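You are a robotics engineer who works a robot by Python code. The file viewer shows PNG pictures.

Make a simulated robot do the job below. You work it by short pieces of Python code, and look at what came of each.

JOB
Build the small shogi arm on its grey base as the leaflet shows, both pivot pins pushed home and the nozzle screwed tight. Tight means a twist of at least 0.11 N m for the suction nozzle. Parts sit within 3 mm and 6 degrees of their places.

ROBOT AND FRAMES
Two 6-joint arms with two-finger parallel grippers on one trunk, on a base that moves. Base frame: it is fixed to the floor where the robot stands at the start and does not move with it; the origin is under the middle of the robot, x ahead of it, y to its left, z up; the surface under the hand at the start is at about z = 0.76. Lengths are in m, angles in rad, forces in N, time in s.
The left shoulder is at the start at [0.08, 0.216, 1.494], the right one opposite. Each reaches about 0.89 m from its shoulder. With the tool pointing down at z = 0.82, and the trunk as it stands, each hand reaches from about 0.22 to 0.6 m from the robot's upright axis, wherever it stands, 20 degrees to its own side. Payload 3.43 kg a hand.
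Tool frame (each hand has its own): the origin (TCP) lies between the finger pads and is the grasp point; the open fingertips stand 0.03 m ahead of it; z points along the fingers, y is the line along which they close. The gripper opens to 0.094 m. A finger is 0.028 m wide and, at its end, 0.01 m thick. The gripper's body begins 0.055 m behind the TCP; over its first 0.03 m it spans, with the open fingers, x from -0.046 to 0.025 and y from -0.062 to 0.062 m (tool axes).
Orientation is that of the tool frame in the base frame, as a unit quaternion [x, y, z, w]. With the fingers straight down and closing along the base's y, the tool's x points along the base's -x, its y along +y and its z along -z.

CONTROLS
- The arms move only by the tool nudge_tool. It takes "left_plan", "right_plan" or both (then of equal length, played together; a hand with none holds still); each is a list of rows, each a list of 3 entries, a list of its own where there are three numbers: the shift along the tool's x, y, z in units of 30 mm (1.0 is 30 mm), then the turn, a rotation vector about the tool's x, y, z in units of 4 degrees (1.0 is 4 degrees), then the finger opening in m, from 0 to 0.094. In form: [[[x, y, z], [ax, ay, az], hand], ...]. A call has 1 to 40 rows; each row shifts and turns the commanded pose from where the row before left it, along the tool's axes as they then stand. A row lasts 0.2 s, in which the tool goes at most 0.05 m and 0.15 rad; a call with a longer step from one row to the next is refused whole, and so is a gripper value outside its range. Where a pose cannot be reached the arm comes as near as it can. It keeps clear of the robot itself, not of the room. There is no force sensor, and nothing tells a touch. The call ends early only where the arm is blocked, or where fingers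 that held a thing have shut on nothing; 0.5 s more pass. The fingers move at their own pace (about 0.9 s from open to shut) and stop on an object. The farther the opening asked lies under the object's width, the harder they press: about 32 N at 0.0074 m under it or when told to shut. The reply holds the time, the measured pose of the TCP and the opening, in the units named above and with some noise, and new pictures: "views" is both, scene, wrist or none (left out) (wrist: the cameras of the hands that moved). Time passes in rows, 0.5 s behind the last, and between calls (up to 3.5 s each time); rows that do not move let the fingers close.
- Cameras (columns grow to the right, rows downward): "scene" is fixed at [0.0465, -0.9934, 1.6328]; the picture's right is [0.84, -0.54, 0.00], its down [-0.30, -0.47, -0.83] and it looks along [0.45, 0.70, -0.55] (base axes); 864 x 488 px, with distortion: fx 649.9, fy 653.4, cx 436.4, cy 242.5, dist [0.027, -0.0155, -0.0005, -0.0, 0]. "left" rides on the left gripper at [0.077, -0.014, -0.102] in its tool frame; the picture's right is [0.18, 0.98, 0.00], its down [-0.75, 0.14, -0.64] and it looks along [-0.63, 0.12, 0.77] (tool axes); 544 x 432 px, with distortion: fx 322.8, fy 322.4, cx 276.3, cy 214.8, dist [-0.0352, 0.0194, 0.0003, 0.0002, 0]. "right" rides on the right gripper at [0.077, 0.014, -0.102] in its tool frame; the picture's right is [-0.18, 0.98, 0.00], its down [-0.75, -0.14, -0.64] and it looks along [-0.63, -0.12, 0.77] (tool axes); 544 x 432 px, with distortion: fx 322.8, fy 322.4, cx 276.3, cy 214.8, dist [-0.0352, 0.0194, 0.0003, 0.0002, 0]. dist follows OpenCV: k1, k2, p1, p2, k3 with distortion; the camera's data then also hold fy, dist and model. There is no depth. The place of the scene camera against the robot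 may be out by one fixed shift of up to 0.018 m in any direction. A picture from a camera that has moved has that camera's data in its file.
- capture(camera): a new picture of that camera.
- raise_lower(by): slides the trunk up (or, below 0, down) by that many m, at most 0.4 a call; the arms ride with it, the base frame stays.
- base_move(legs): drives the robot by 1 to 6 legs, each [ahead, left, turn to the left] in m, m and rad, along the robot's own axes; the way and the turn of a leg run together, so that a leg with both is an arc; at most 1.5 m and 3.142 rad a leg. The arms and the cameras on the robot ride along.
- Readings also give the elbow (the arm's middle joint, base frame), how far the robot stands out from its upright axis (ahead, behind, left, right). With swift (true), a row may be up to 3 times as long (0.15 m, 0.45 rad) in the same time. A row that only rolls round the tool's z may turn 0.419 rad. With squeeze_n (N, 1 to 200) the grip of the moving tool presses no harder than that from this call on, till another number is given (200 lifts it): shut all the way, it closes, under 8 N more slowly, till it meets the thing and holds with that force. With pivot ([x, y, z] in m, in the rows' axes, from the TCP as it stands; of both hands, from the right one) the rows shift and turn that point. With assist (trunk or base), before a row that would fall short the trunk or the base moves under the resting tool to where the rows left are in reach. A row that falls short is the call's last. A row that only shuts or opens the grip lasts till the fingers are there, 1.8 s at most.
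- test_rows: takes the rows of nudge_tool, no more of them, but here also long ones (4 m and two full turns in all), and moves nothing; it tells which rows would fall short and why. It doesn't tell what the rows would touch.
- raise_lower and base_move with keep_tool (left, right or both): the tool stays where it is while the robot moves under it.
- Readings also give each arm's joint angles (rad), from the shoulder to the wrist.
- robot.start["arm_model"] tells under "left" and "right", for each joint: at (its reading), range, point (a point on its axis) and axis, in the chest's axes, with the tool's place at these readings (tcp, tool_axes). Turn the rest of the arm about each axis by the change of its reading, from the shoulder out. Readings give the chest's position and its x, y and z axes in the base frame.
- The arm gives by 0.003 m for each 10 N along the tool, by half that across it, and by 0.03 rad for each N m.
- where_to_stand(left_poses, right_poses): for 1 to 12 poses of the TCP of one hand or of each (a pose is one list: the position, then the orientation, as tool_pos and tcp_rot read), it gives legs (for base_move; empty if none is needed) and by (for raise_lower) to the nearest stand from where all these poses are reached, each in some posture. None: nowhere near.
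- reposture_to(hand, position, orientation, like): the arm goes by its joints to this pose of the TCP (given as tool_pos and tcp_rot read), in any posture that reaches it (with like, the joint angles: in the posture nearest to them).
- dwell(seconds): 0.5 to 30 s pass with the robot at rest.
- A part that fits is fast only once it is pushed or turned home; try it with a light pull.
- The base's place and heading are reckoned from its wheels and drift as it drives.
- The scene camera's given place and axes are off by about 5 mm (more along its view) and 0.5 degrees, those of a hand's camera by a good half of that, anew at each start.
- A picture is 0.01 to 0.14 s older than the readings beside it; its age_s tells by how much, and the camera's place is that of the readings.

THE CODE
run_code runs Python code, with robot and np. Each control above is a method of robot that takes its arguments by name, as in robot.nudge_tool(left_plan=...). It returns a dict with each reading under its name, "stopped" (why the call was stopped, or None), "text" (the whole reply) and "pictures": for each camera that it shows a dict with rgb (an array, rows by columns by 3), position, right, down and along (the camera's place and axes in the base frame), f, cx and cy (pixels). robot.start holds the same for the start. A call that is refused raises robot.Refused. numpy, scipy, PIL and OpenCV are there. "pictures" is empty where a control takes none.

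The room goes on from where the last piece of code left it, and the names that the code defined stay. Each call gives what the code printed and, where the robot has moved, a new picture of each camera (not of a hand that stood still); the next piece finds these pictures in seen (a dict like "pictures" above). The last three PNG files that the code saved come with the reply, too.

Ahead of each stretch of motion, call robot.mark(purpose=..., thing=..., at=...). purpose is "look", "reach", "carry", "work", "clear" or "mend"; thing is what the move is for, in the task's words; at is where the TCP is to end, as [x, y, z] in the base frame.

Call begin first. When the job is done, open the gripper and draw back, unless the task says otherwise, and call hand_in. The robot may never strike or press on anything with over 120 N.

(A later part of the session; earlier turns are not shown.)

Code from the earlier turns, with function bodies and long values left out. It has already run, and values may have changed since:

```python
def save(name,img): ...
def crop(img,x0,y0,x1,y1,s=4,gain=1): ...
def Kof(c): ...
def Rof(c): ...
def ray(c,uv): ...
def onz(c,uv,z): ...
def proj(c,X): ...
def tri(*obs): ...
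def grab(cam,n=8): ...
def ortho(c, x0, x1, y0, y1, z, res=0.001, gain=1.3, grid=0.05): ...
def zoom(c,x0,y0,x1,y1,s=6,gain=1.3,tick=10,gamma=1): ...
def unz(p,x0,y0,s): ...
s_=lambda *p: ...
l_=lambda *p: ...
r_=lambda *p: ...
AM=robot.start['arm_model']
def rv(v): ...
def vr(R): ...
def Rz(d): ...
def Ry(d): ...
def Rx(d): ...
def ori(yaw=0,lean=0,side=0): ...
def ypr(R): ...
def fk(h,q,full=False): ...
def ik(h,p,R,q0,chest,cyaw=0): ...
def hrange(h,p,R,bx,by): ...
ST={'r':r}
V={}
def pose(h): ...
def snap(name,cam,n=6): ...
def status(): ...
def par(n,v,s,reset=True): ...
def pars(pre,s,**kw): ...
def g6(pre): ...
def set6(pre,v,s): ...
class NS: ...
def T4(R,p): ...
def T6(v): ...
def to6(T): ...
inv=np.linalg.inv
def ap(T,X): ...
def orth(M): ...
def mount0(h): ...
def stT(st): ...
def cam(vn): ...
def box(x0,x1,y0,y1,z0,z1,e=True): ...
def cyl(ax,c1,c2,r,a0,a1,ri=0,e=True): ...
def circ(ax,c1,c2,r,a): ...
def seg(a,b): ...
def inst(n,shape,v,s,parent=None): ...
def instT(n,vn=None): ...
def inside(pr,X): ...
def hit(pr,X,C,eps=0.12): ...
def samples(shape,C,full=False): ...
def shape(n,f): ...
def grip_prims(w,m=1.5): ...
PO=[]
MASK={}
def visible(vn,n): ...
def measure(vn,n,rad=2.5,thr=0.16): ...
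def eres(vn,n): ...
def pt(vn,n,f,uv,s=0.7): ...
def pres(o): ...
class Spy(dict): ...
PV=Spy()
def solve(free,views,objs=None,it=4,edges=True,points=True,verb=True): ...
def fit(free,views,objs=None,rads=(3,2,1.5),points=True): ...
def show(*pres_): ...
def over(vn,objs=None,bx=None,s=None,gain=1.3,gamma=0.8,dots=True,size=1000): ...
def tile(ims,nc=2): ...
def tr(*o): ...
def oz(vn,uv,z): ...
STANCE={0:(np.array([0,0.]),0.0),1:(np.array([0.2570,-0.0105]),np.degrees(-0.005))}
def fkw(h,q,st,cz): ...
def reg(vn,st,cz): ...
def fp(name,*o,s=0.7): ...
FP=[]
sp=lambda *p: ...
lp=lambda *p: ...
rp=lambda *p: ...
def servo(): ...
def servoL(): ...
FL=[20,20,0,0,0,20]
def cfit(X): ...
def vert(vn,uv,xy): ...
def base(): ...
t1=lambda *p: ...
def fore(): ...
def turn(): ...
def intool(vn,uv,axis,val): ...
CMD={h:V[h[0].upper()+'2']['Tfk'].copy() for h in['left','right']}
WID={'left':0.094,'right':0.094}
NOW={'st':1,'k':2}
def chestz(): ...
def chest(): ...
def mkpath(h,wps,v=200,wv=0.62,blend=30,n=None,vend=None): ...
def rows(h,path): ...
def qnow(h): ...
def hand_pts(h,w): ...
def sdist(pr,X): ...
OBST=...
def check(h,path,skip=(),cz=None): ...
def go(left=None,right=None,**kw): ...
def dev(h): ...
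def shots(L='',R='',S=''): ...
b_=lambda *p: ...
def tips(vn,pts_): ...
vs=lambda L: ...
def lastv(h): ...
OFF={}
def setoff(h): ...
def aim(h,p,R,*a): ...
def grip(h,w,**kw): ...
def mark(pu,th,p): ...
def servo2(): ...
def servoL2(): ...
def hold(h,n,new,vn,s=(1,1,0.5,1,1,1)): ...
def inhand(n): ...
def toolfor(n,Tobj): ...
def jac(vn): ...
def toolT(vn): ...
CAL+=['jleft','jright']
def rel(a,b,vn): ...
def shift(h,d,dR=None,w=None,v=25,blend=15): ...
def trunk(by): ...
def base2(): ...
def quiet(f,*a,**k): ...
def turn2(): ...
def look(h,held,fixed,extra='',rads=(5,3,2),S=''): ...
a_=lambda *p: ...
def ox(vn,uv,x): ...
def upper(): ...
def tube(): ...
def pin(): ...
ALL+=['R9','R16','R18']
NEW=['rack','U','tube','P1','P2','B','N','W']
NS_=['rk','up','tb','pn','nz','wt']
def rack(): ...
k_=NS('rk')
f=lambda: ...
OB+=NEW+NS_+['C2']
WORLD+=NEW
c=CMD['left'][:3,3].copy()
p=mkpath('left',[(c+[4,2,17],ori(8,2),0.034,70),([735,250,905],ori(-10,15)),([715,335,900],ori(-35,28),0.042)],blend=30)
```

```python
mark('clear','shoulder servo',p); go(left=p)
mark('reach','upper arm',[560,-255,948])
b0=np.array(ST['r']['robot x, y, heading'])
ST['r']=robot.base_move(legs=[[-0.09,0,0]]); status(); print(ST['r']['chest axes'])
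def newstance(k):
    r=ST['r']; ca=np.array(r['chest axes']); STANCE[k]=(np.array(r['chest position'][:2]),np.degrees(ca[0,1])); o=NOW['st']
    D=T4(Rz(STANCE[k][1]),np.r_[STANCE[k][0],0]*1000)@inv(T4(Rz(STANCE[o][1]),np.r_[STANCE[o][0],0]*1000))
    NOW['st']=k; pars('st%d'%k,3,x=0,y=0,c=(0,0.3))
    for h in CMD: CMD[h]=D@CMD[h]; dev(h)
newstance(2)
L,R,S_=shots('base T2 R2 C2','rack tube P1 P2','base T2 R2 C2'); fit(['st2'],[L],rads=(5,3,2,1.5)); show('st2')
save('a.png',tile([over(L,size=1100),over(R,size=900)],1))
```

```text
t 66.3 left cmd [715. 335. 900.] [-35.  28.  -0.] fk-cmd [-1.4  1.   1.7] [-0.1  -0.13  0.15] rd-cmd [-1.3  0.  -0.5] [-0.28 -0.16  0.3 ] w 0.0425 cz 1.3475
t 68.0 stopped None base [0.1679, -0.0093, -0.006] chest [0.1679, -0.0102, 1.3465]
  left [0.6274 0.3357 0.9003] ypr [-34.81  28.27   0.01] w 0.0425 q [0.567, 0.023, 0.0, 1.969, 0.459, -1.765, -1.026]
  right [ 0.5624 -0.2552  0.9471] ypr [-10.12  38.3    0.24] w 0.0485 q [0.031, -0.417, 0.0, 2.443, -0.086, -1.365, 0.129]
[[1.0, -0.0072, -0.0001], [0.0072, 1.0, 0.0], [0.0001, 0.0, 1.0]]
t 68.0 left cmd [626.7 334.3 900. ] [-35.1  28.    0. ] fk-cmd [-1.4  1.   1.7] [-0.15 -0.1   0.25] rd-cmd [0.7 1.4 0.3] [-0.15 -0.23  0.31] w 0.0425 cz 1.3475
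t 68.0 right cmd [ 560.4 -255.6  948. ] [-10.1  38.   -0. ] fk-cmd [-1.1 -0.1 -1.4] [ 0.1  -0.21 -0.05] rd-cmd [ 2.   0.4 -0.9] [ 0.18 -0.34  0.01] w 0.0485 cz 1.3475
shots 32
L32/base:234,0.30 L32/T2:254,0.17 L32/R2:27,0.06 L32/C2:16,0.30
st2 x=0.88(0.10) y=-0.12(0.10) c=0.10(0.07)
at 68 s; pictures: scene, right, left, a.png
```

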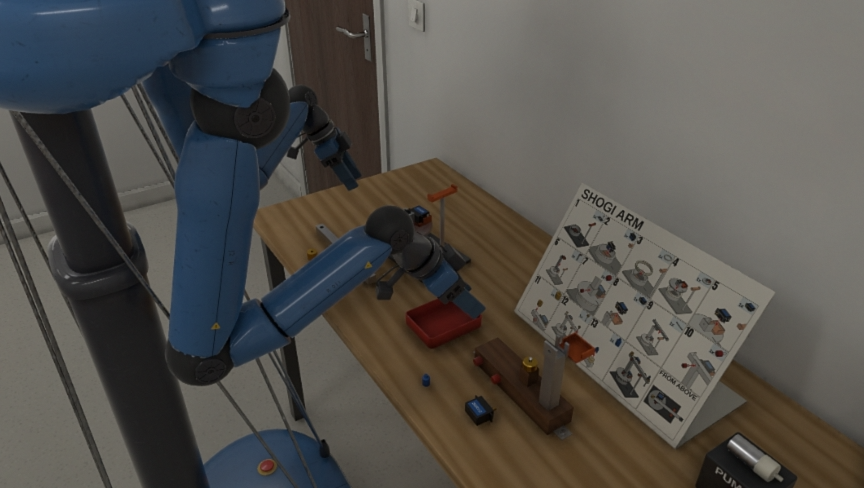

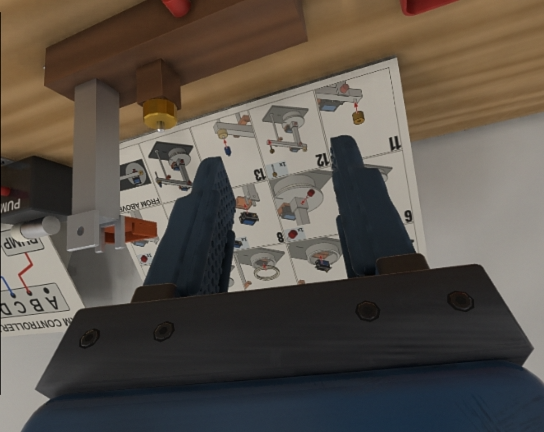

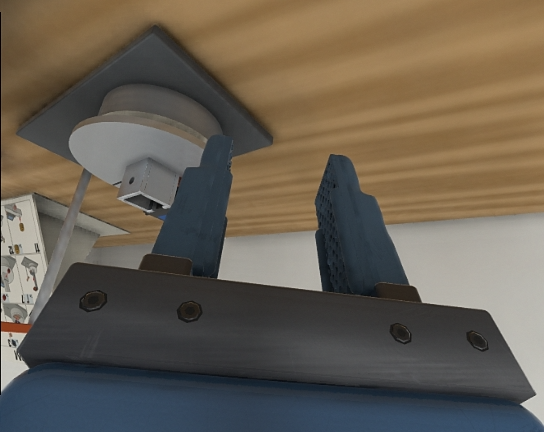

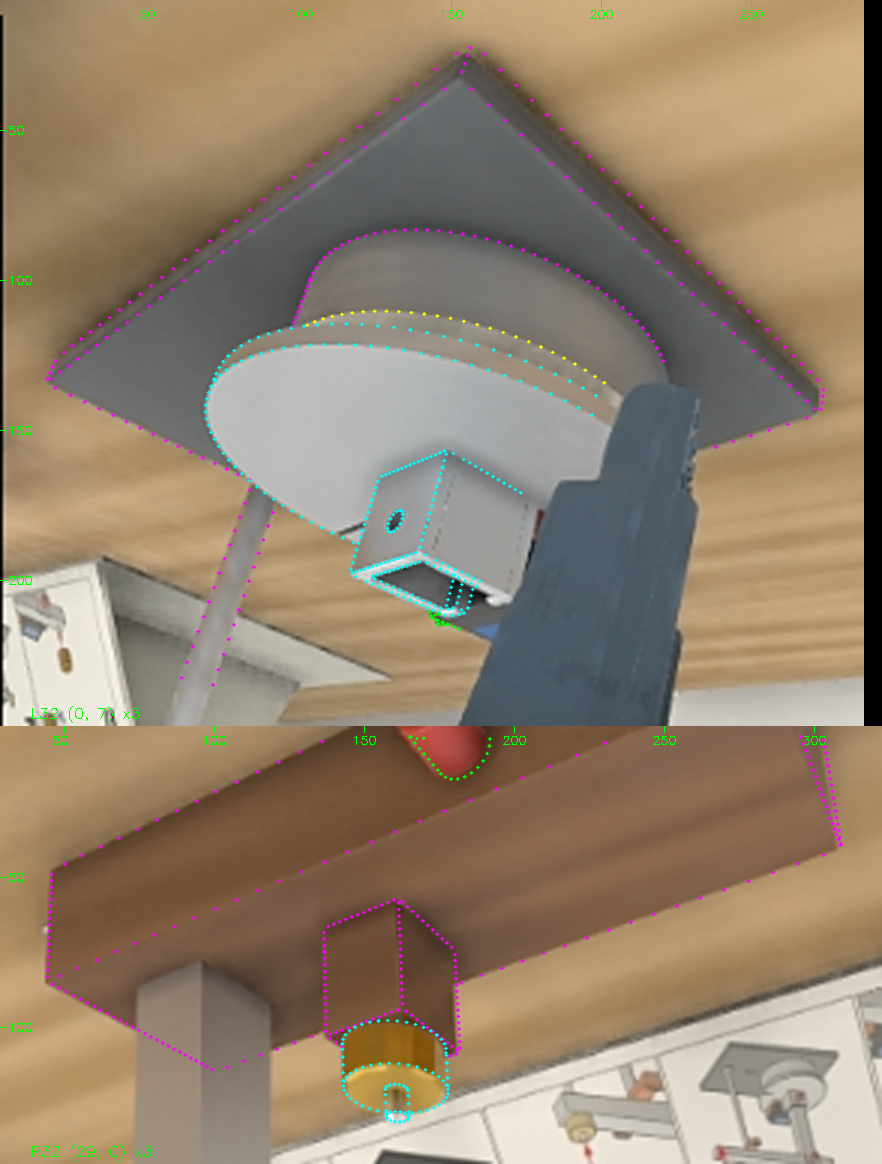

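```python
V[R]['objs'].append('U'); ALL+=[L,R,'L28','L30']; CAL+=['st2']; OB+=['Ch']
quiet(fit,FP+OB+CAL+vs(ALL),ALL,rads=(3,2,1.5)); show('st2','U','up','T2','C2','R2','base','table')
setoff('right'); print(OFF['right'][0])
Uc=instT('U'); yw=PV['U.c']; g=np.r_[ap(Uc,[-13,0,0])[:2],845]
p=mkpath('right',[([555,-385,885],ori(-1,44)),aim('right',g+[-45,-0.5,8],ori(yw,45),0.052)],blend=35); check('right',p)
check('right',[(T4(ori(yw,45),g),0.045)])
mark('reach','upper arm',g); go(right=p)
vn=look('right','','U rack','tube P2'); save('a.png',over(vn,bx=(60,0,480,300),s=3))
```

```text
st2 x=0.50(0.49) y=0.49(0.45) c=0.06(0.06)
U x=627.09(0.84) y=-424.08(0.59) z=161.35(0.40) a=-0.10(0.13) b=0.14(0.12) c=0.47(0.32)
up w=11.97(0.07) L=150.00(10.00) ft=11.24(0.39) fo=15.34(0.16) fi=9.23(0.18) fb=13.97(0.37) fh=11.59(0.34) sl=8.15(0.22) px0=15.33(0.37) px1=54.54(0.30) pxi=51.07(0.30) pxw=26.94(0.31) py=-10.30(0.29) pl=22.61(0.22) pil=20.03(0.24) pb=-14.79(0.35) pf=-10.61(0.36) ph=-1.16(0.35) hr=2.66(0.32)
T2 x=-0.30(0.15) y=0.47(0.24) z=52.44(0.25) a=-0.02(0.08) b=-0.01(0.10) c=-0.03(0.10)
C2 x=52.07(0.21) y=-10.08(0.23) z=13.37(0.35) a=0.24(0.55) b=1.03(0.45) c=0.63(0.28)
R2 x=0.56(0.07) y=0.47(0.09) z=39.47(0.18) a=0.03(0.15) b=-0.09(0.16)
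base x=690.13(0.41) y=176.24(0.55) c=8.23(0.09)
table z=762.35(0.61)
[-0.69   -0.2388  0.5356]
right 7 rows; joint margin 0.13 at (row,j) (0, 4) dq 0.25 q [ 0.84 -0.24  0.    1.97  0.6  -1.21 -0.92] near: {('fing', 'U'): (19.3, 5), ('fing', 'rack'): (26.6, 6), ('fing', 'tube'): (25.9, 5)}
right 1 rows; joint margin 0.70 at (row,j) (0, 4) dq 0.95 q [ 0.72 -0.16  0.    1.86  0.55 -1.13 -0.83] near: {('fing', 'rack'): (12.9, 0), ('fing', 'U'): (10.3, 0), ('fing', 'tube'): (10.8, 0), ('body', 'U'): (4.0, 0)}
t 69.1 right cmd [ 568.4 -424.9  853.5] [ 0.5 44.7 -0.1] fk-cmd [-10.6 115.3  67.8] [ 0.66  4.   -7.16] rd-cmd [ -9.2 114.7  68.2] [ 0.74  4.02 -7.06] w 0.0485 cz 1.3475
shots 33
R33/U:127,0.28 R33/rack:203,0.13
vR33 x=0.63(0.21) y=0.55(0.18) z=0.04(0.16) a=-0.02(0.05) b=0.01(0.07) c=0.03(0.07)
tool [ 560.3 -309.3  922.1] true-cmd [ -8.1 115.6  68.5]
at 69 s; pictures: scene, right, a.png
```

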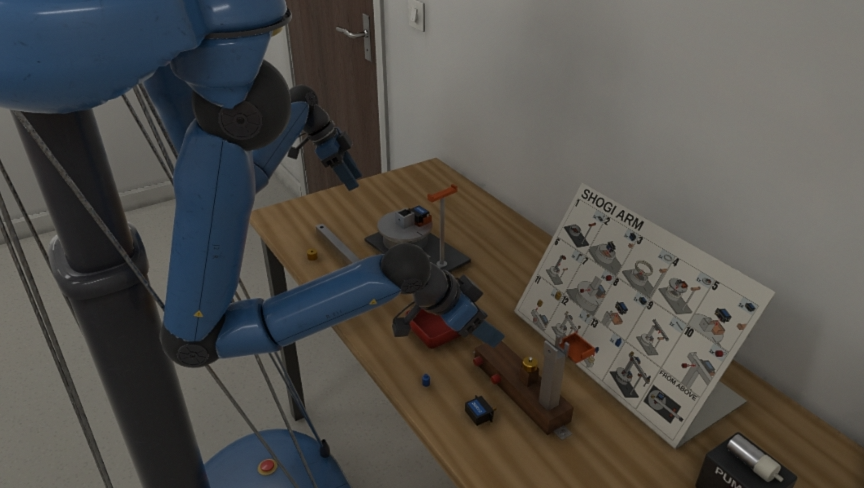

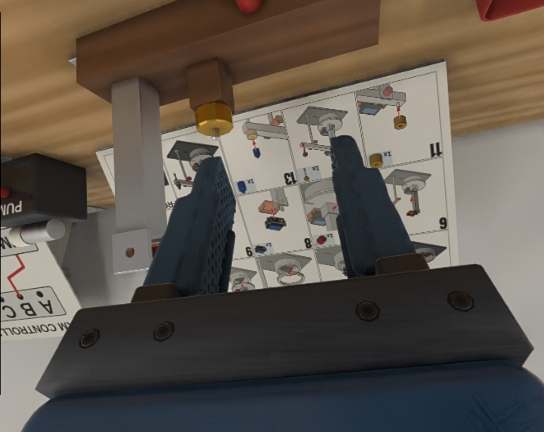

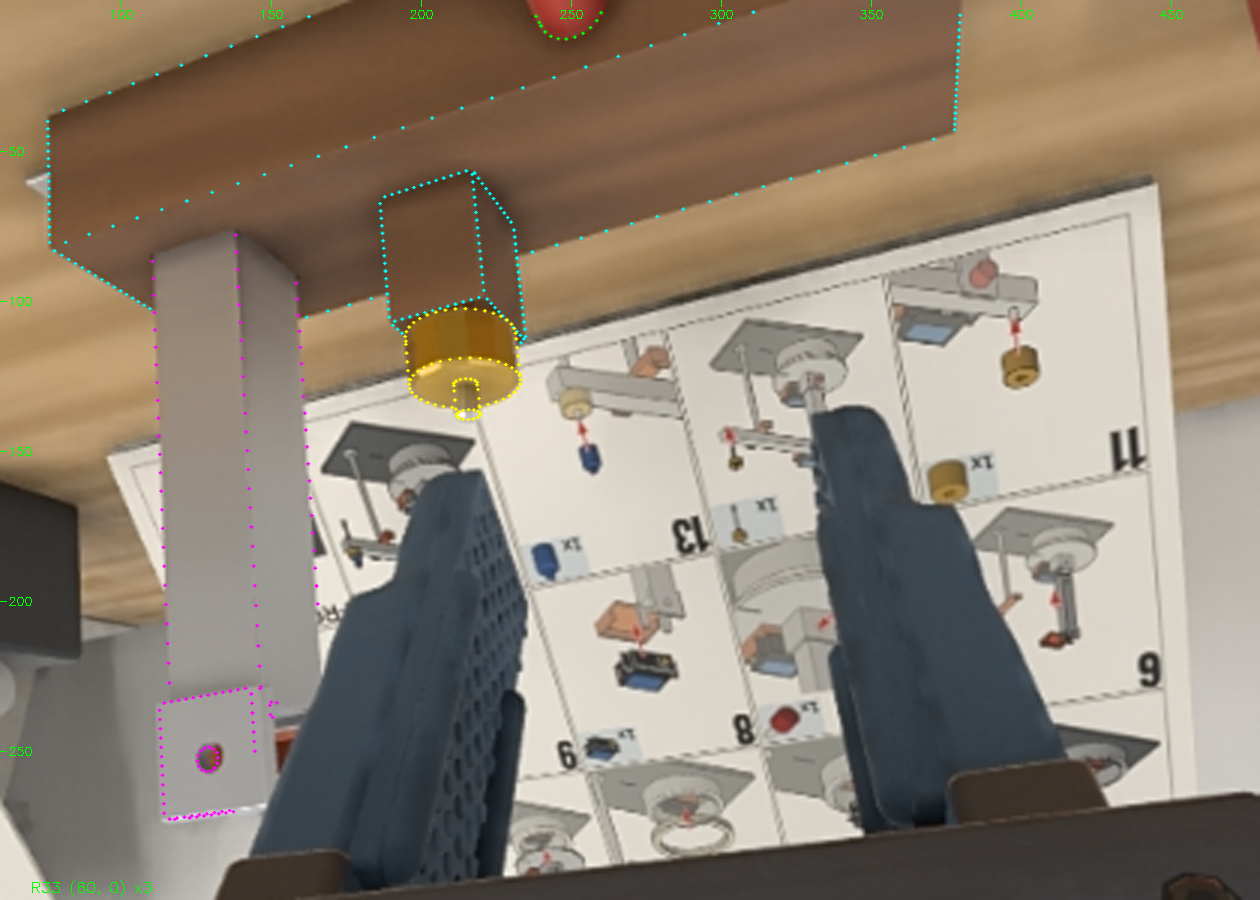

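```python
print(ST['r']['text'])
for T,w in p: print(T[:3,3].round(1))
```

```text
t: 69.1
left_tool_pos: [0.6279, 0.3357, 0.9004]
left_tcp_rot: [0.29, 0.925, -0.073, 0.233]
left_width: 0.0425
left_joint angles: [0.567, 0.023, 0.0, 1.969, 0.459, -1.765, -1.026]
left_elbow: [0.2922, 0.2273, 0.9885]
right_tool_pos: [0.5592, -0.3102, 0.9217]
right_tcp_rot: [0.055, 0.936, -0.016, 0.347]
right_width: 0.0485
right_joint angles: [0.36, -0.436, 0.0, 2.354, 0.178, -1.23, -0.248]
right_elbow: [0.1337, -0.184, 1.0024]
right hand out of reach, approached as far as the arm can: row 3 (row 3: the arm would meet the robot's body; short by 0.02 m and 0.035 rad)
right joints allow a turn about the tool's z of: [3.142, -2.618]
trunk travel left (down, up): [-0.679, 0.161]
robot x, y, heading: [0.1674, -0.0101, -0.006]
stands out: [0.494, 0.337, 0.463, 0.343]
chest position: [0.1681, -0.0102, 1.3465]
chest axes: [[1.0, -0.0072, 0.0002], [0.0072, 1.0, 0.0], [-0.0002, 0.0, 1.0]]
[ 560.  -265.3  943.3]
[ 558.8 -292.6  930. ]
[ 557.4 -326.8  913.3]
[ 556.2 -360.9  896.6]
[ 559.2 -393.   877.5]
[ 565.7 -416.7  860. ]
[ 568.4 -424.9  853.5]
at 69 s; pictures: none, as the robot has not moved
```

```python
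def resync(h,off=(0,0,0)):
    p_,R_=fkw(h,qnow(h),NOW['st'],chestz()); CMD[h]=T4(R_,p_*1000+off)
resync('right',(0.5,0,1.2)); WID['right']=0.05
def test(h,path): return robot.test_rows(**{h+'_plan':rows(h,path)})['text']
def tp(h,pp,R): 
    q,e,mg=ik(h,np.array(pp)/1000,R,qnow(h),chest(),STANCE[NOW['st']][1])
    print(pp,ypr(R).round(),'elbow',fk(h,q,True)[2][3].round(3),q.round(2),test(h,[(T4(R,pp),0.05)]))
for pp,R_ in [([569,-424,853],ori(0,45)),([585,-424,850],ori(0,45)),([614,-424,845],ori(0,45)),([614,-424,890],ori(0,45)),([580,-380,890],ori(0,45)),([580,-380,890],ori(-15,35)),([585,-424,850],ori(-10,40)),([575,-320,800],ori(1,35)),([545,-320,800],ori(1,35)),([575,-264,800],ori(1,35)),([540,-264,800],ori(1,35)),([524,-356,797],ori(-90,0)),([491,-244,792],ori(0,0))]: tp('right',pp,R_)
```

```text
[569, -424, 853] [-0. 45.  0.] elbow [ 0.044 -0.176 -0.36 ] [ 0.83 -0.25  0.    1.97  0.6  -1.2  -0.91] right hand would fall short: row 1 (row 1: the arm would meet the robot's body; short by 0.134 m and 0.14 rad; the last pose is in reach with the trunk moved by -0.1 m; with assist the robot looks for a place from which the rows are in reach)
[585, -424, 850] [-0. 45.  0.] elbow [ 0.05  -0.185 -0.362] [ 0.79 -0.22  0.    1.93  0.58 -1.17 -0.87] right hand would fall short: row 1 (row 1: the arm would meet the robot's body; short by 0.136 m and 0.14 rad; another posture of the arm reaches the last pose; with assist the robot looks for a place from which the rows are in reach)
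[614, -424, 845] [-0. 45.  0.] elbow [ 0.063 -0.201 -0.363] [ 0.72 -0.16  0.    1.87  0.55 -1.13 -0.82] right hand would fall short: row 1 (row 1: the arm would meet the robot's body; short by 0.147 m and 0.14 rad; another posture of the arm reaches the last pose; with assist the robot looks for a place from which the rows are in reach)
[614, -424, 890] [-0. 45.  0.] elbow [ 0.066 -0.204 -0.364] [ 0.72 -0.15  0.    2.    0.52 -1.25 -0.74] right hand would fall short: row 1 (row 1: the arm would meet the robot's body; short by 0.13 m and 0.14 rad; another posture of the arm reaches the last pose; with assist the robot looks for a place from which the rows are in reach)
[580, -380, 890] [-0. 45.  0.] elbow [ 0.023 -0.17  -0.357] [ 0.68 -0.3   0.    2.13  0.5  -1.21 -0.71] right hand would fall short: row 1 (row 1: the arm would meet the robot's body; short by 0.079 m and 0.14 rad; the last pose is in reach with the trunk moved by -0.1 m; with assist the robot looks for a place from which the rows are in reach)
[580, -380, 890] [-15.  35.   0.] elbow [ 0.028 -0.187 -0.359] [ 0.5  -0.27  0.    2.17  0.15 -1.31 -0.24] every row is in reach
[585, -424, 850] [-10.  40.   0.] elbow [ 0.044 -0.186 -0.361] [ 0.69 -0.23  0.    1.98  0.36 -1.15 -0.57] right hand would fall short: row 1 (row 1: the arm would meet the robot's body; short by 0.136 m and 0.052 rad; another posture of the arm reaches the last pose; with assist the robot looks for a place from which the rows are in reach)
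[575, -320, 800] [ 1. 35.  0.] elbow [ 0.001 -0.18  -0.354] [ 0.42 -0.34  0.    1.95  0.29 -1.06 -0.51] every row is in reach
[545, -320, 800] [ 1. 35.  0.] elbow [-0.021 -0.164 -0.346] [ 0.48 -0.42  0.    2.    0.32 -1.06 -0.59] right hand would fall short: row 1 (row 1: the arm would meet the robot's body; short by 0.119 m and 0.157 rad; the last pose is in reach with the trunk moved by 0.15 m; with assist the robot looks for a place from which the rows are in reach)
[575, -264, 800] [ 1. 35.  0.] elbow [-0.022 -0.197 -0.349] [ 0.18 -0.39  0.    1.98  0.14 -1.   -0.24] every row is in reach
[540, -264, 800] [ 1. 35.  0.] elbow [-0.053 -0.187 -0.338] [ 0.21 -0.48  0.    2.04  0.17 -0.96 -0.29] every row is in reach
[524, -356, 797] [-90.  -0.   0.] elbow [ 0.068 -0.21  -0.364] [ 0.43 -0.14  0.    1.88 -0.   -1.74  1.13] every row is in reach
[491, -244, 792] [-0. -0.  0.] elbow [ 0.006 -0.211 -0.357] [ 0.06 -0.31  0.    2.01 -0.   -1.71 -0.07] every row is in reach
at 69 s; pictures: scene
```

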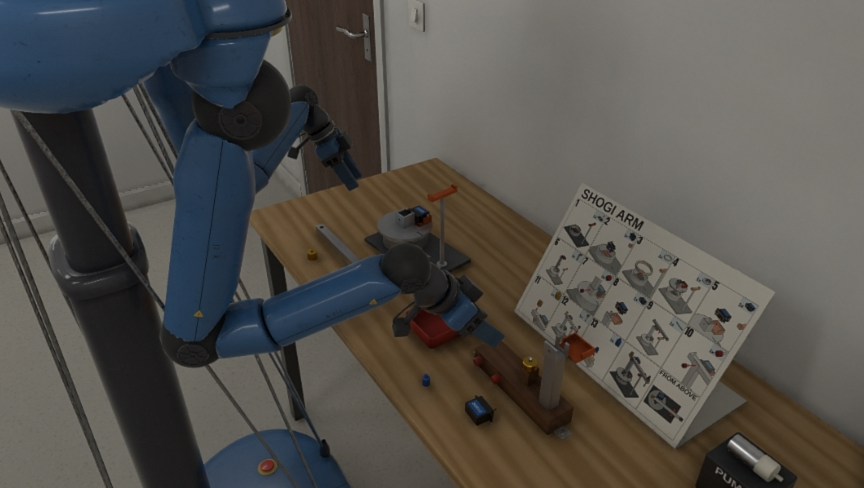

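```python
_go=go
def go(left=None,right=None,**kw):
    for h,pp in(('left',left),('right',right)):
        if pp and any(np.abs(T-CMD[h]).max()>1e-6 for T,w in pp):
            t=test(h,pp)
            if not t.startswith('every'): raise RuntimeError(t)
    _go(left,right,**kw)
    for l in ST['r']['text'].split('\n'):
        if 'reach' in l or 'block' in l or 'short' in l: print('!!',l)
OFF['right']=(np.array([-1.2,-0.2,0.5]),OFF['right'][1])
w1=[([572,-370,895],ori(-16,35)),([582,-420,865],ori(-12,36),0.055),aim('right',g+[-24,-0.2,5],ori(yw,45),0.055,60)]
p=mkpath('right',w1,blend=30); check('right',p); print(test('right',p))
full=mkpath('right',w1+[(g,),(g+[0,0,45],),([622,-380,935],ori(-12,45)),([600,-200,945],ori(-5,45)),([575,-30,945],ori(5,45)),([575,130,945],ori(8,45)),([677,174,935],)],blend=30); print(len(full),test('right',full[:40]))
```

```text
right 7 rows; joint margin 0.23 at (row,j) (0, 4) dq 0.18 q [ 0.78 -0.21  0.    1.93  0.57 -1.18 -0.87] near: {('fing', 'U'): (14.3, 4), ('fing', 'tube'): (12.4, 6), ('fing', 'rack'): (12.2, 6), ('body', 'U'): (25.3, 4)}
every row is in reach
26 right hand would fall short: row 22, 23, 24, 25, 26 (row 22: the arm would meet the robot's body; short by 0.026 m and 0.0 rad; another posture of the arm reaches the last pose; with assist the robot looks for a place from which the rows are in reach)
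at 69 s; pictures: scene
```

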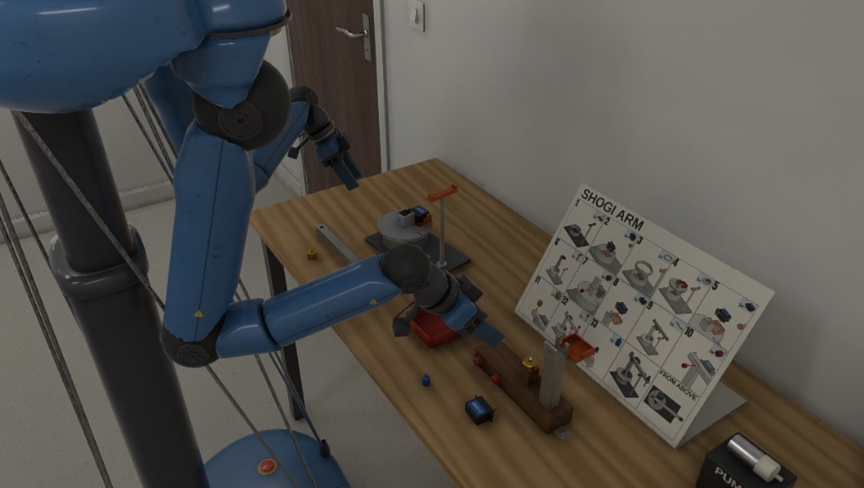

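```python
def tseq(h,L):
    q=qnow(h);o=[]
    for pp,R_ in L:
        q,e,mg=ik(h,np.array(pp)/1000,R_,q,chest(),STANCE[NOW['st']][1]); o.append((fk(h,q,True)[2][3]*1000).round().astype(int).tolist())
    print(o,test(h,[(T4(R_,pp),0.05) for pp,R_ in L]))
a0=[([600,-200,945],ori(-5,45))]
tseq('right',a0+[([580,0,945],ori(25,45)),([590,130,945],ori(35,45)),([677,174,935],ori(25,45)),([677,174,935],ori(8,45)),([677,174,890],ori(8,45)),([640,169,890],ori(8,45))])
tseq('right',a0+[([580,0,945],ori(25,45)),([590,130,945],ori(35,45)),([650,171,855],ori(30,35)),([650,171,855],ori(8,35)),([630,168,855],ori(8,35)),([610,165,855],ori(8,35)),([590,162,855],ori(8,35))])
tseq('right',a0+[([575,0,945],ori(8,45)),([575,60,945],ori(8,45)),([575,80,945],ori(8,45)),([575,100,945],ori(8,45)),([575,120,945],ori(8,45))])
```

```text
[[-11, -233, -352], [48, -242, -362], [112, -176, -360], [172, -110, -336], [177, -85, -326], [174, -89, -328], [152, -105, -339]] right hand would fall short: row 7 (row 7: the arm would meet the robot's body; short by 0.005 m and 0.0 rad; no clear posture reaches the last pose from here; it does with the base 0.0 m ahead and 0.1 to the left; it does with the tool turned by [-0.035, 0.262, 0.0] rad about the base axes; with assist the robot looks for a place from which the rows are in reach)
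[[-11, -233, -352], [48, -242, -362], [112, -176, -360], [168, -115, -338], [174, -89, -328], [162, -98, -335], [151, -107, -340], [140, -115, -345]] right hand would fall short: row 7, 8 (row 7: the arm would meet the robot's body; short by 0.004 m and 0.0 rad; no clear posture reaches the last pose from here; it does with the base 0.0 m ahead and 0.1 to the left; it does with the tool turned by [-0.035, 0.262, 0.0] rad about the base axes; with assist the robot looks for a place from which the rows are in reach)
[[-11, -233, -352], [64, -234, -363], [93, -197, -363], [101, -183, -362], [108, -168, -360], [115, -153, -357]] right hand would fall short: row 5, 6 (row 5: the arm would meet the robot's body; short by 0.013 m and 0.0 rad; no clear posture reaches the last pose from here; it does with the base 0.0 m ahead and 0.1 to the left; it does with the tool turned by [-0.035, 0.262, 0.0] rad about the base axes; with assist the robot looks for a place from which the rows are in reach)
at 69 s; pictures: scene
```

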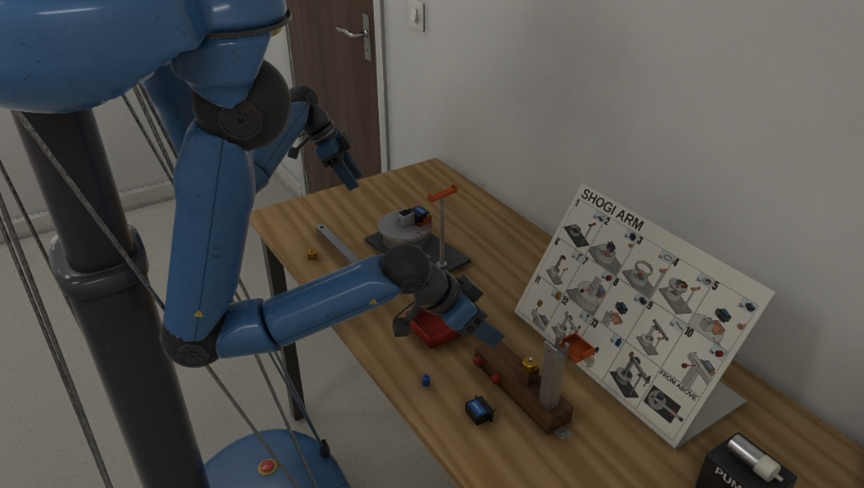

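```python
mark('reach','upper arm',g); go(right=p)
vn=look('right','','U rack','tube P2'); save('a.png',over(vn,bx=(100,0,520,300),s=3))
```

```text
t 70.9 right cmd [ 588.9 -424.6  850.5] [ 0.5 44.7 -0.1] fk-cmd [-2.1  0.6 -1.6] [-0.05 -0.08 -0.04] rd-cmd [-1.4  1.5 -2.7] [-0.06 -0.07  0.04] w 0.0548 cz 1.3475
shots 34
R34/U:50,0.35 R34/rack:158,0.15
vR34 x=1.33(0.20) y=0.52(0.09) z=0.00(0.11) a=-0.03(0.05) b=-0.02(0.08) c=-0.01(0.07)
tool [ 589.6 -423.7  849.3] true-cmd [ 0.8  0.9 -1.2]
at 71 s; pictures: scene, right, a.png
```

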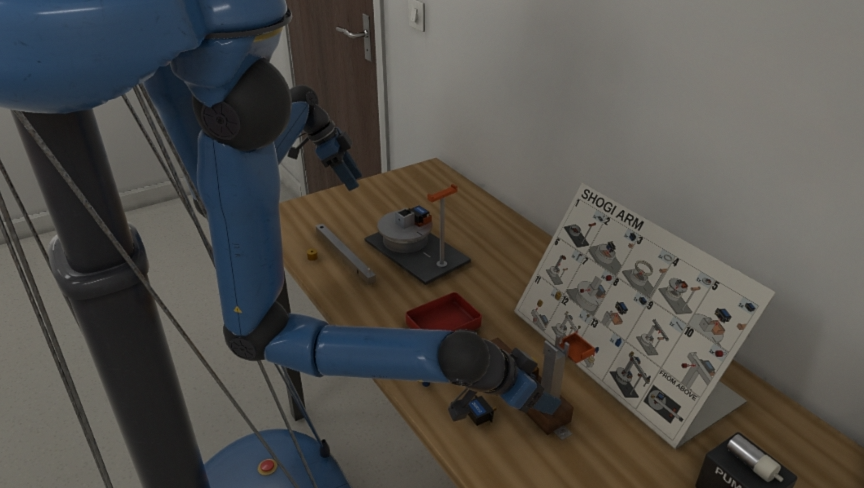

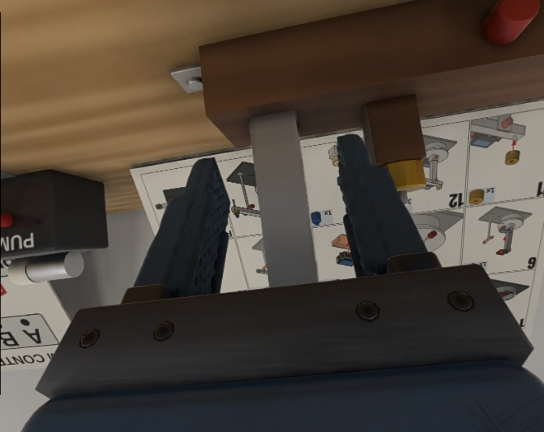

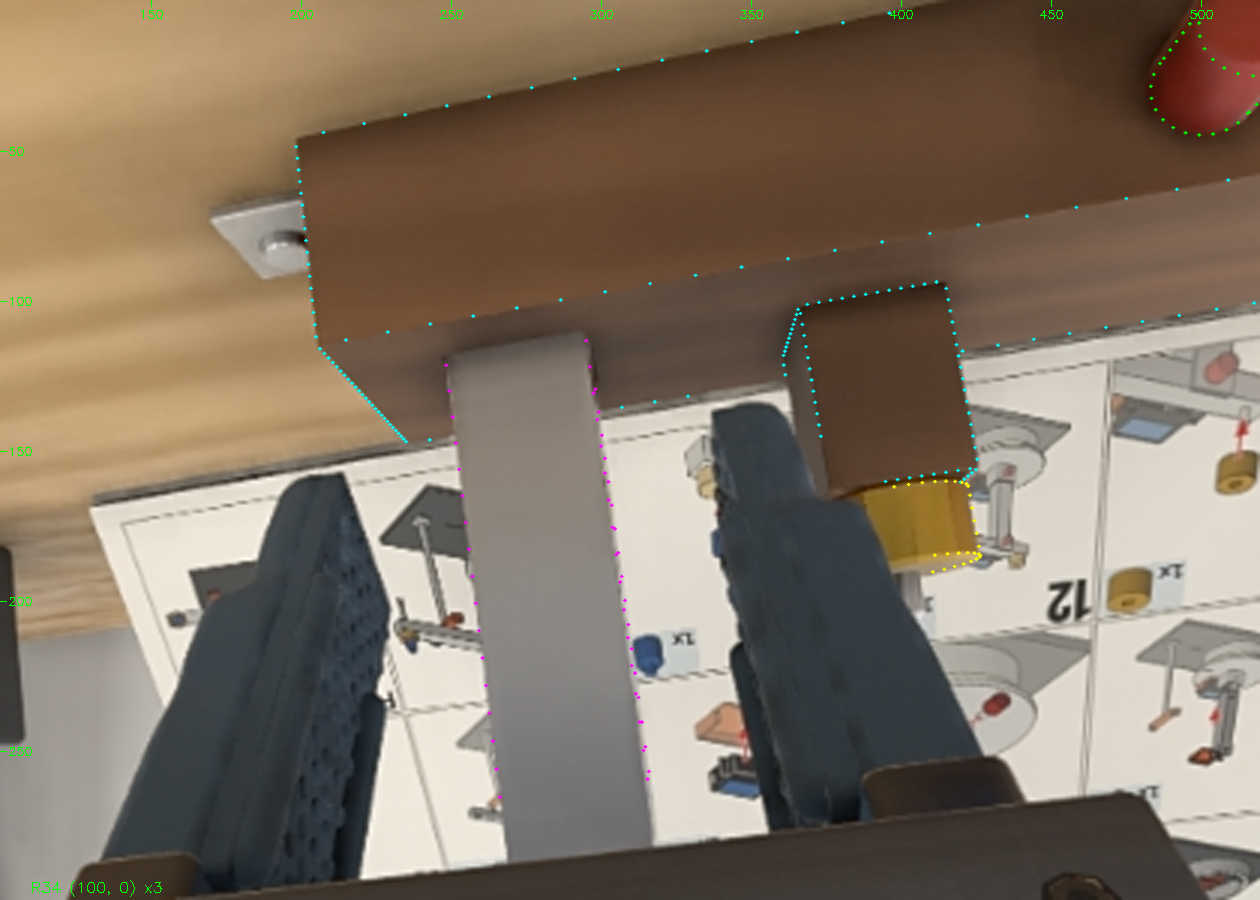

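```python
ALL+=['R33','R34']; V['R34']['objs'].append('P1')
def glob(rads=(2,1.5)): quiet(fit,FP+OB+CAL+vs(ALL),ALL,rads=rads)
glob(); show('U','rack','P1','P2','pn','st2','table','fg','jright','mright')
setoff('right'); Uc=instT('U'); yw=PV['rack.c']; g=ap(Uc,[-13,0,-80]); print(g)
p=mkpath('right',[aim('right',g,ori(yw,45),0.036)],v=50,blend=25); check('right',p)
mark('reach','upper arm',p); go(right=p+[(p[-1][0],0.0)],squeeze_n=30)
vn=look('right','','rack','tube P2 U'); hold('right','U','Uh',vn,(0.3,1,0.2,1,0.5,1)); V[vn]['objs'][-1]='Uh'; fit(['Uh'],[vn],['Uh']); show('Uh'); print(to6(inv(instT('Uh',vn))@toolT(vn)))
save('a.png',over(vn,bx=(150,0,450,300),s=3))
```

```text
U x=626.86(0.73) y=-424.23(0.55) z=161.27(0.34) a=-0.08(0.10) b=0.12(0.11) c=0.39(0.26)
rack x=627.84(0.63) y=-349.29(0.51) c=0.96(0.10)
P1 x=-27.92(0.40) y=85.55(0.32) z=21.11(0.33)
P2 x=-28.44(0.27) y=29.80(0.20) z=21.64(0.25)
pn R=7.22(0.10) h=12.49(0.35) r=2.50(1.50) L=22.00(8.00)
st2 x=0.67(0.46) y=0.64(0.39) c=0.08(0.06)
table z=762.29(0.58)
fg x=13.78(0.10) z=27.45(0.52) dy=0.70(0.12)
jright q1=-0.02(0.07) q2=0.00(0.07) q4=0.05(0.09) q5=-0.08(0.05) q6=-0.12(0.09) q7=0.04(0.12) k2=-0.15(0.06)
mright x=-0.76(0.26) y=-3.48(0.36) z=-3.72(0.42) a=-0.19(0.05) b=-0.13(0.09) c=-0.00(0.09)
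[ 613.6927 -424.4268  843.5934]
right 4 rows; joint margin 0.65 at (row,j) (0, 4) dq 0.02 q [ 0.73 -0.16  0.    1.86  0.56 -1.14 -0.84] near: {('fing', 'rack'): (12.3, 0), ('fing', 'U'): (5.1, 3), ('fing', 'tube'): (12.2, 0), ('body', 'U'): (4.2, 3)}
t 73.0 right cmd [ 613.4 -425.3  844.6] [ 0.9 45.   0.1] fk-cmd [-2.2  1.6 -1.3] [0.23 0.06 0.02] rd-cmd [ 0.6  1.7 -1.4] [0.09 0.03 0.05] w 0.0274 cz 1.3475
shots 35
R35/rack:181,0.18
vR35 x=0.99(0.17) y=-0.68(0.09) z=0.31(0.08) a=-0.03(0.06) b=-0.04(0.07) c=-0.01(0.07)
tool [ 613.9 -424.2  844.2] true-cmd [ 0.5  1.1 -0.4]
R35/Uh:31,0.17
Uh x=-0.04(0.29) y=0.12(0.45) z=0.00(0.20) a=0.13(0.24) b=0.18(0.40) c=0.19(0.52)
[ -12.4598   -0.0298  -79.4175 -179.3225   45.1786  179.3616]
at 73 s; pictures: scene, right, a.png
```

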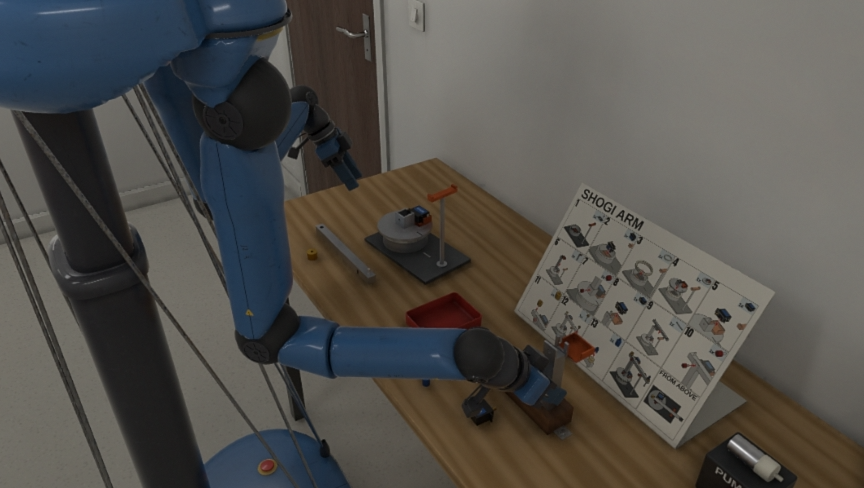

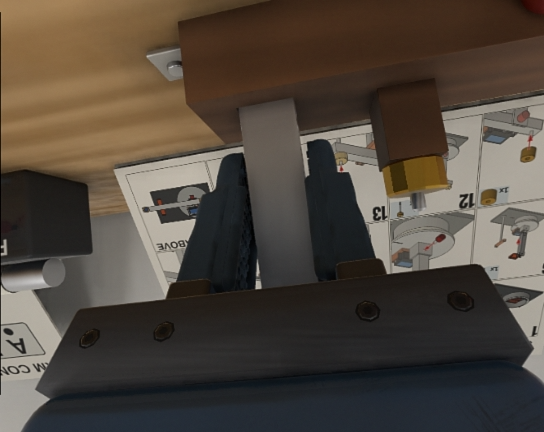

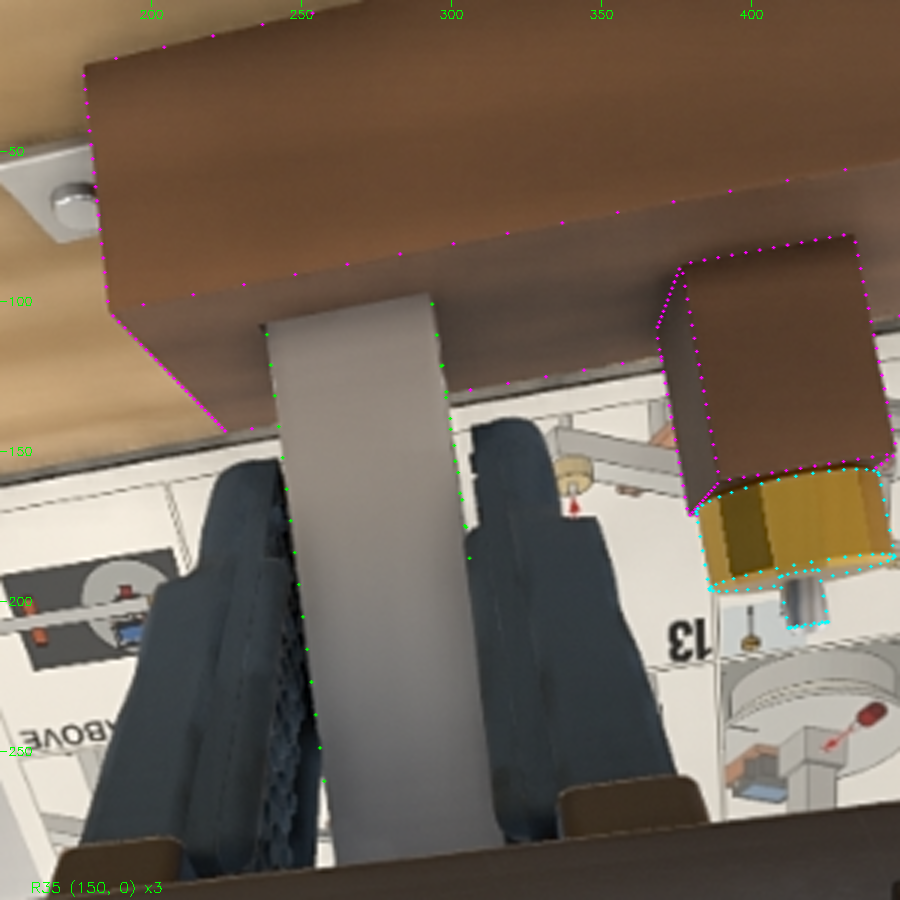

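```python
ST['r']=robot.dwell(seconds=0.5); dev('right')
c_=grab('right')
save('a.png',tile([zoom(V['R35'],200,120,360,300,4,2.2),zoom(c_,200,120,360,300,4,2.2)]))
```

```text
t 73.5 right cmd [ 613.4 -425.3  844.6] [ 0.9 45.   0.1] fk-cmd [-2.2  1.6 -1.3] [0.23 0.06 0.02] rd-cmd [ 0.6  1.8 -1.5] [0.09 0.03 0.05] w 0.0274 cz 1.3475
at 74 s; pictures: scene, a.png
```

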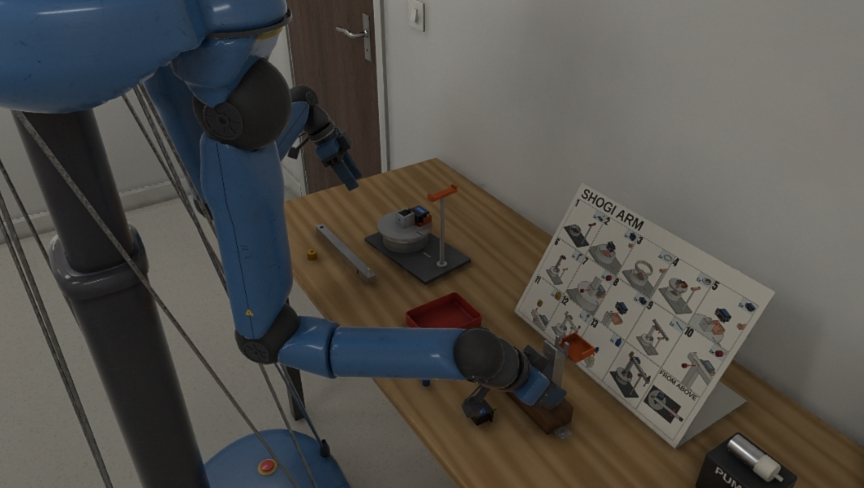

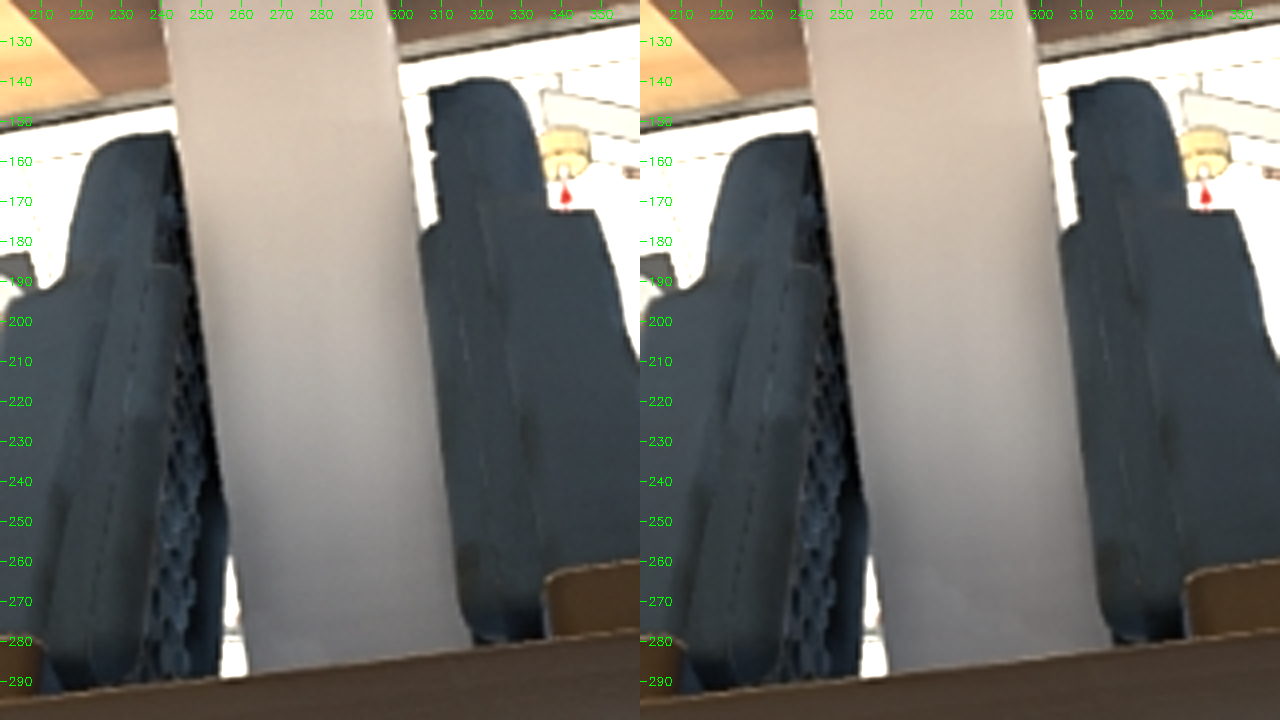

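```python
p=shift('right',[0,0,46],v=50,blend=25); mark('carry','upper arm',[677,174,935]); go(right=p)
vn=look('right','','rack','tube Uh',S='Uh rack')
c=cam(vn); Ti=inv(instT('Uh',vn))
def onplane(vn,n,uv,axis,val):
    c=cam(vn);Ti=inv(instT(n,vn));o=ap(Ti,c['position']);d=Ti[:3,:3]@ray(c,uv);return (o+d*(val-o[axis])/d[axis]).round(2)
save('a.png',tile([over(vn,bx=(200,20,340,160),s=6,gain=1.7),over('S'+vn[1:],['Uh'],size=800,gain=1.8)]))
```

```text
t 75.1 right cmd [ 613.4 -425.3  890.6] [ 0.9 45.   0.1] fk-cmd [-1.6  1.   0.6] [ 0.1   0.02 -0.07] rd-cmd [0.6 2.  0.4] [0.2  0.03 0.1 ] w 0.0274 cz 1.3475
shots 36
R36/rack:106,0.13
vR36 x=0.74(0.31) y=0.46(0.15) z=-0.34(0.15) a=0.03(0.07) b=-0.02(0.07) c=-0.01(0.08)
tool [ 614.2 -423.6  891.5] true-cmd [0.8 1.7 0.8]
at 75 s; pictures: scene, right, a.png
```

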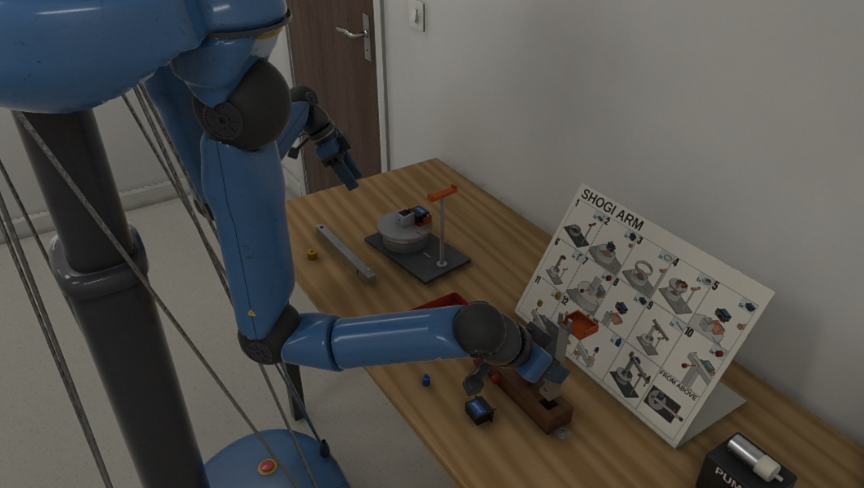

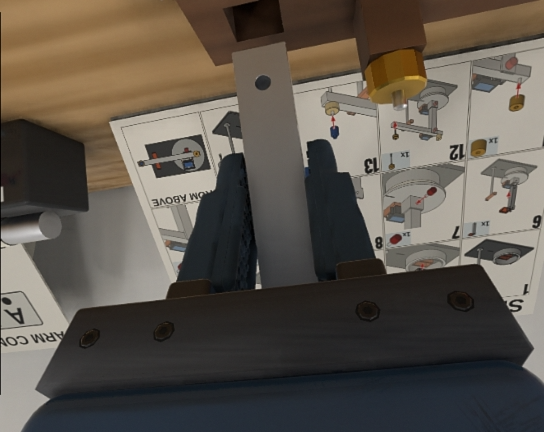

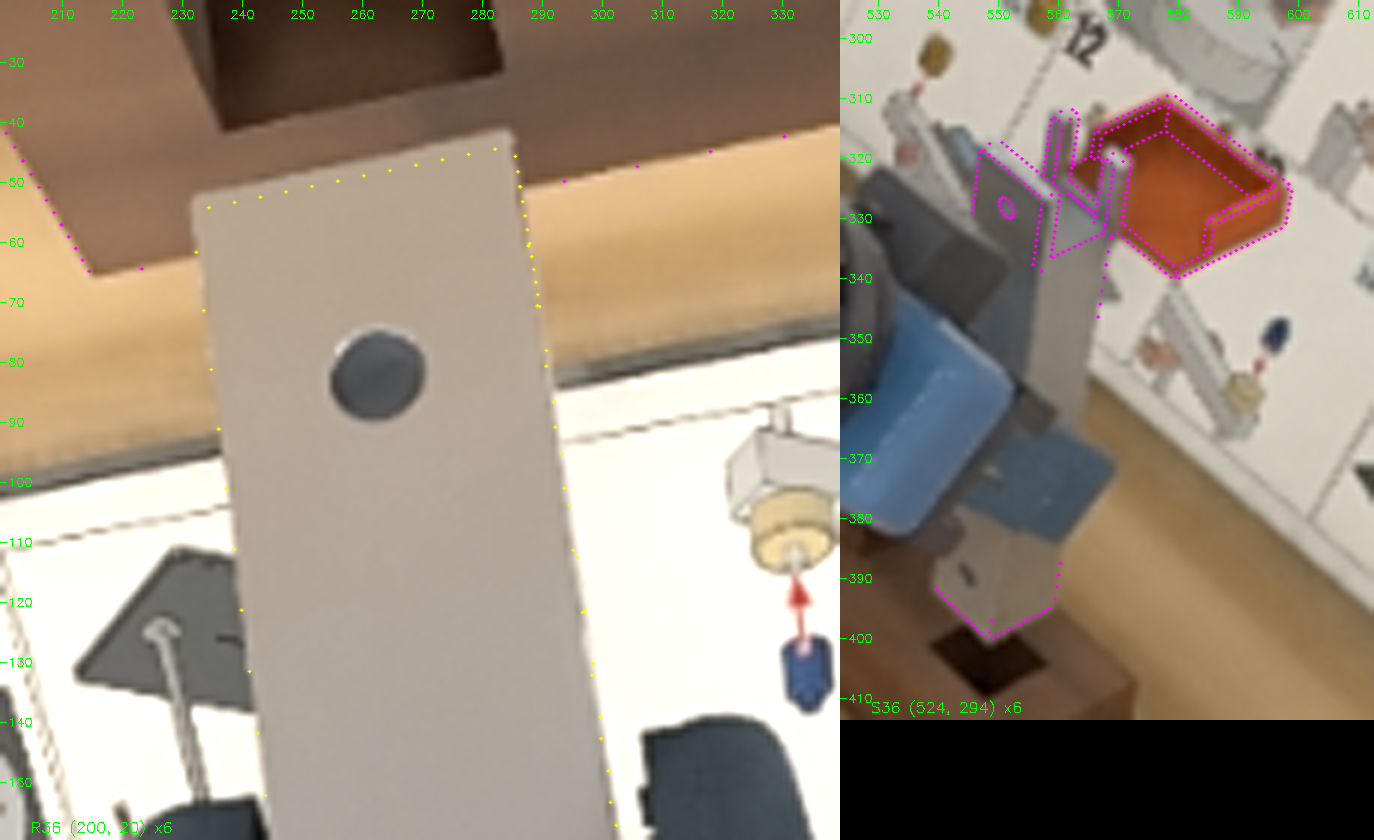

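```python
print(onplane(vn,'Uh',(262.3,82.2),0,-12),onplane(vn,'Uh',(258,46.5),0,-12))
par('up.hz',-133.3,2);par('up.hr2',3.3,0.5);PV['up.L']=151.3; par('up.fi',10.6,0.2);par('up.fo',14.6,0.3)
_u0=upper
def upper2():
    s=NS('up'); return _u0()+[circ('x',0,s.hz,s.hr2,-s.w)]
shape('upper',upper2); ALL+=['R35','R36','S36']; OB+=['Uh']; MASK['S36']=[(440,320,565,385)]; glob(); show('up','Uh')
setoff('right')
Tg=toolfor('Uh',instT('T2')@T6([0,0,42+PV['up.L'],0,0,0])); g=Tg[:3,3]; print(g,ypr(Tg[:3,:3]))
p=mkpath('right',[([618,-415,935],ori(-8,45)),([615,-340,945],ori(-14,45)),([600,-200,945],ori(-5,45)),([578,0,945],ori(25,45)),([592,135,942],ori(35,45)),(g+[-14,-2,8],ori(22,45)),aim('right',g,Tg[:3,:3],None,50)],blend=40); check('right',p); print(test('right',p))
```

```text
[ -12.     -0.08 -134.72] [ -12.      0.18 -151.22]
up w=11.96(0.04) L=151.33(0.44) ft=10.86(0.33) fo=14.52(0.16) fi=10.52(0.15) fb=13.85(0.24) fh=11.62(0.22) sl=7.25(0.20) px0=15.09(0.31) px1=54.36(0.26) pxi=51.25(0.27) pxw=25.95(0.23) py=-10.11(0.21) pl=22.93(0.17) pil=20.14(0.20) pb=-14.31(0.25) pf=-10.28(0.26) ph=-0.89(0.25) hr=3.22(0.16) hz=-134.75(0.39) hr2=3.35(0.12)
Uh x=-0.10(0.26) y=0.36(0.27) z=0.01(0.19) a=0.02(0.13) b=0.08(0.24) c=0.12(0.32)
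[677.3573 174.7795 928.5532] [ 8.7012 45.088   0.3131]
right 21 rows; joint margin 0.22 at (row,j) (7, 4) dq 0.20 q [-0.93  0.35  0.    1.5  -0.54 -1.27  0.78] near: {('load', 'rack'): (29.9, 0), ('load', 'tube'): (17.8, 2), ('load', 'T2'): (4.3, 20), ('load', 'C2'): (9.7, 20)}
every row is in reach
at 75 s; pictures: scene
```

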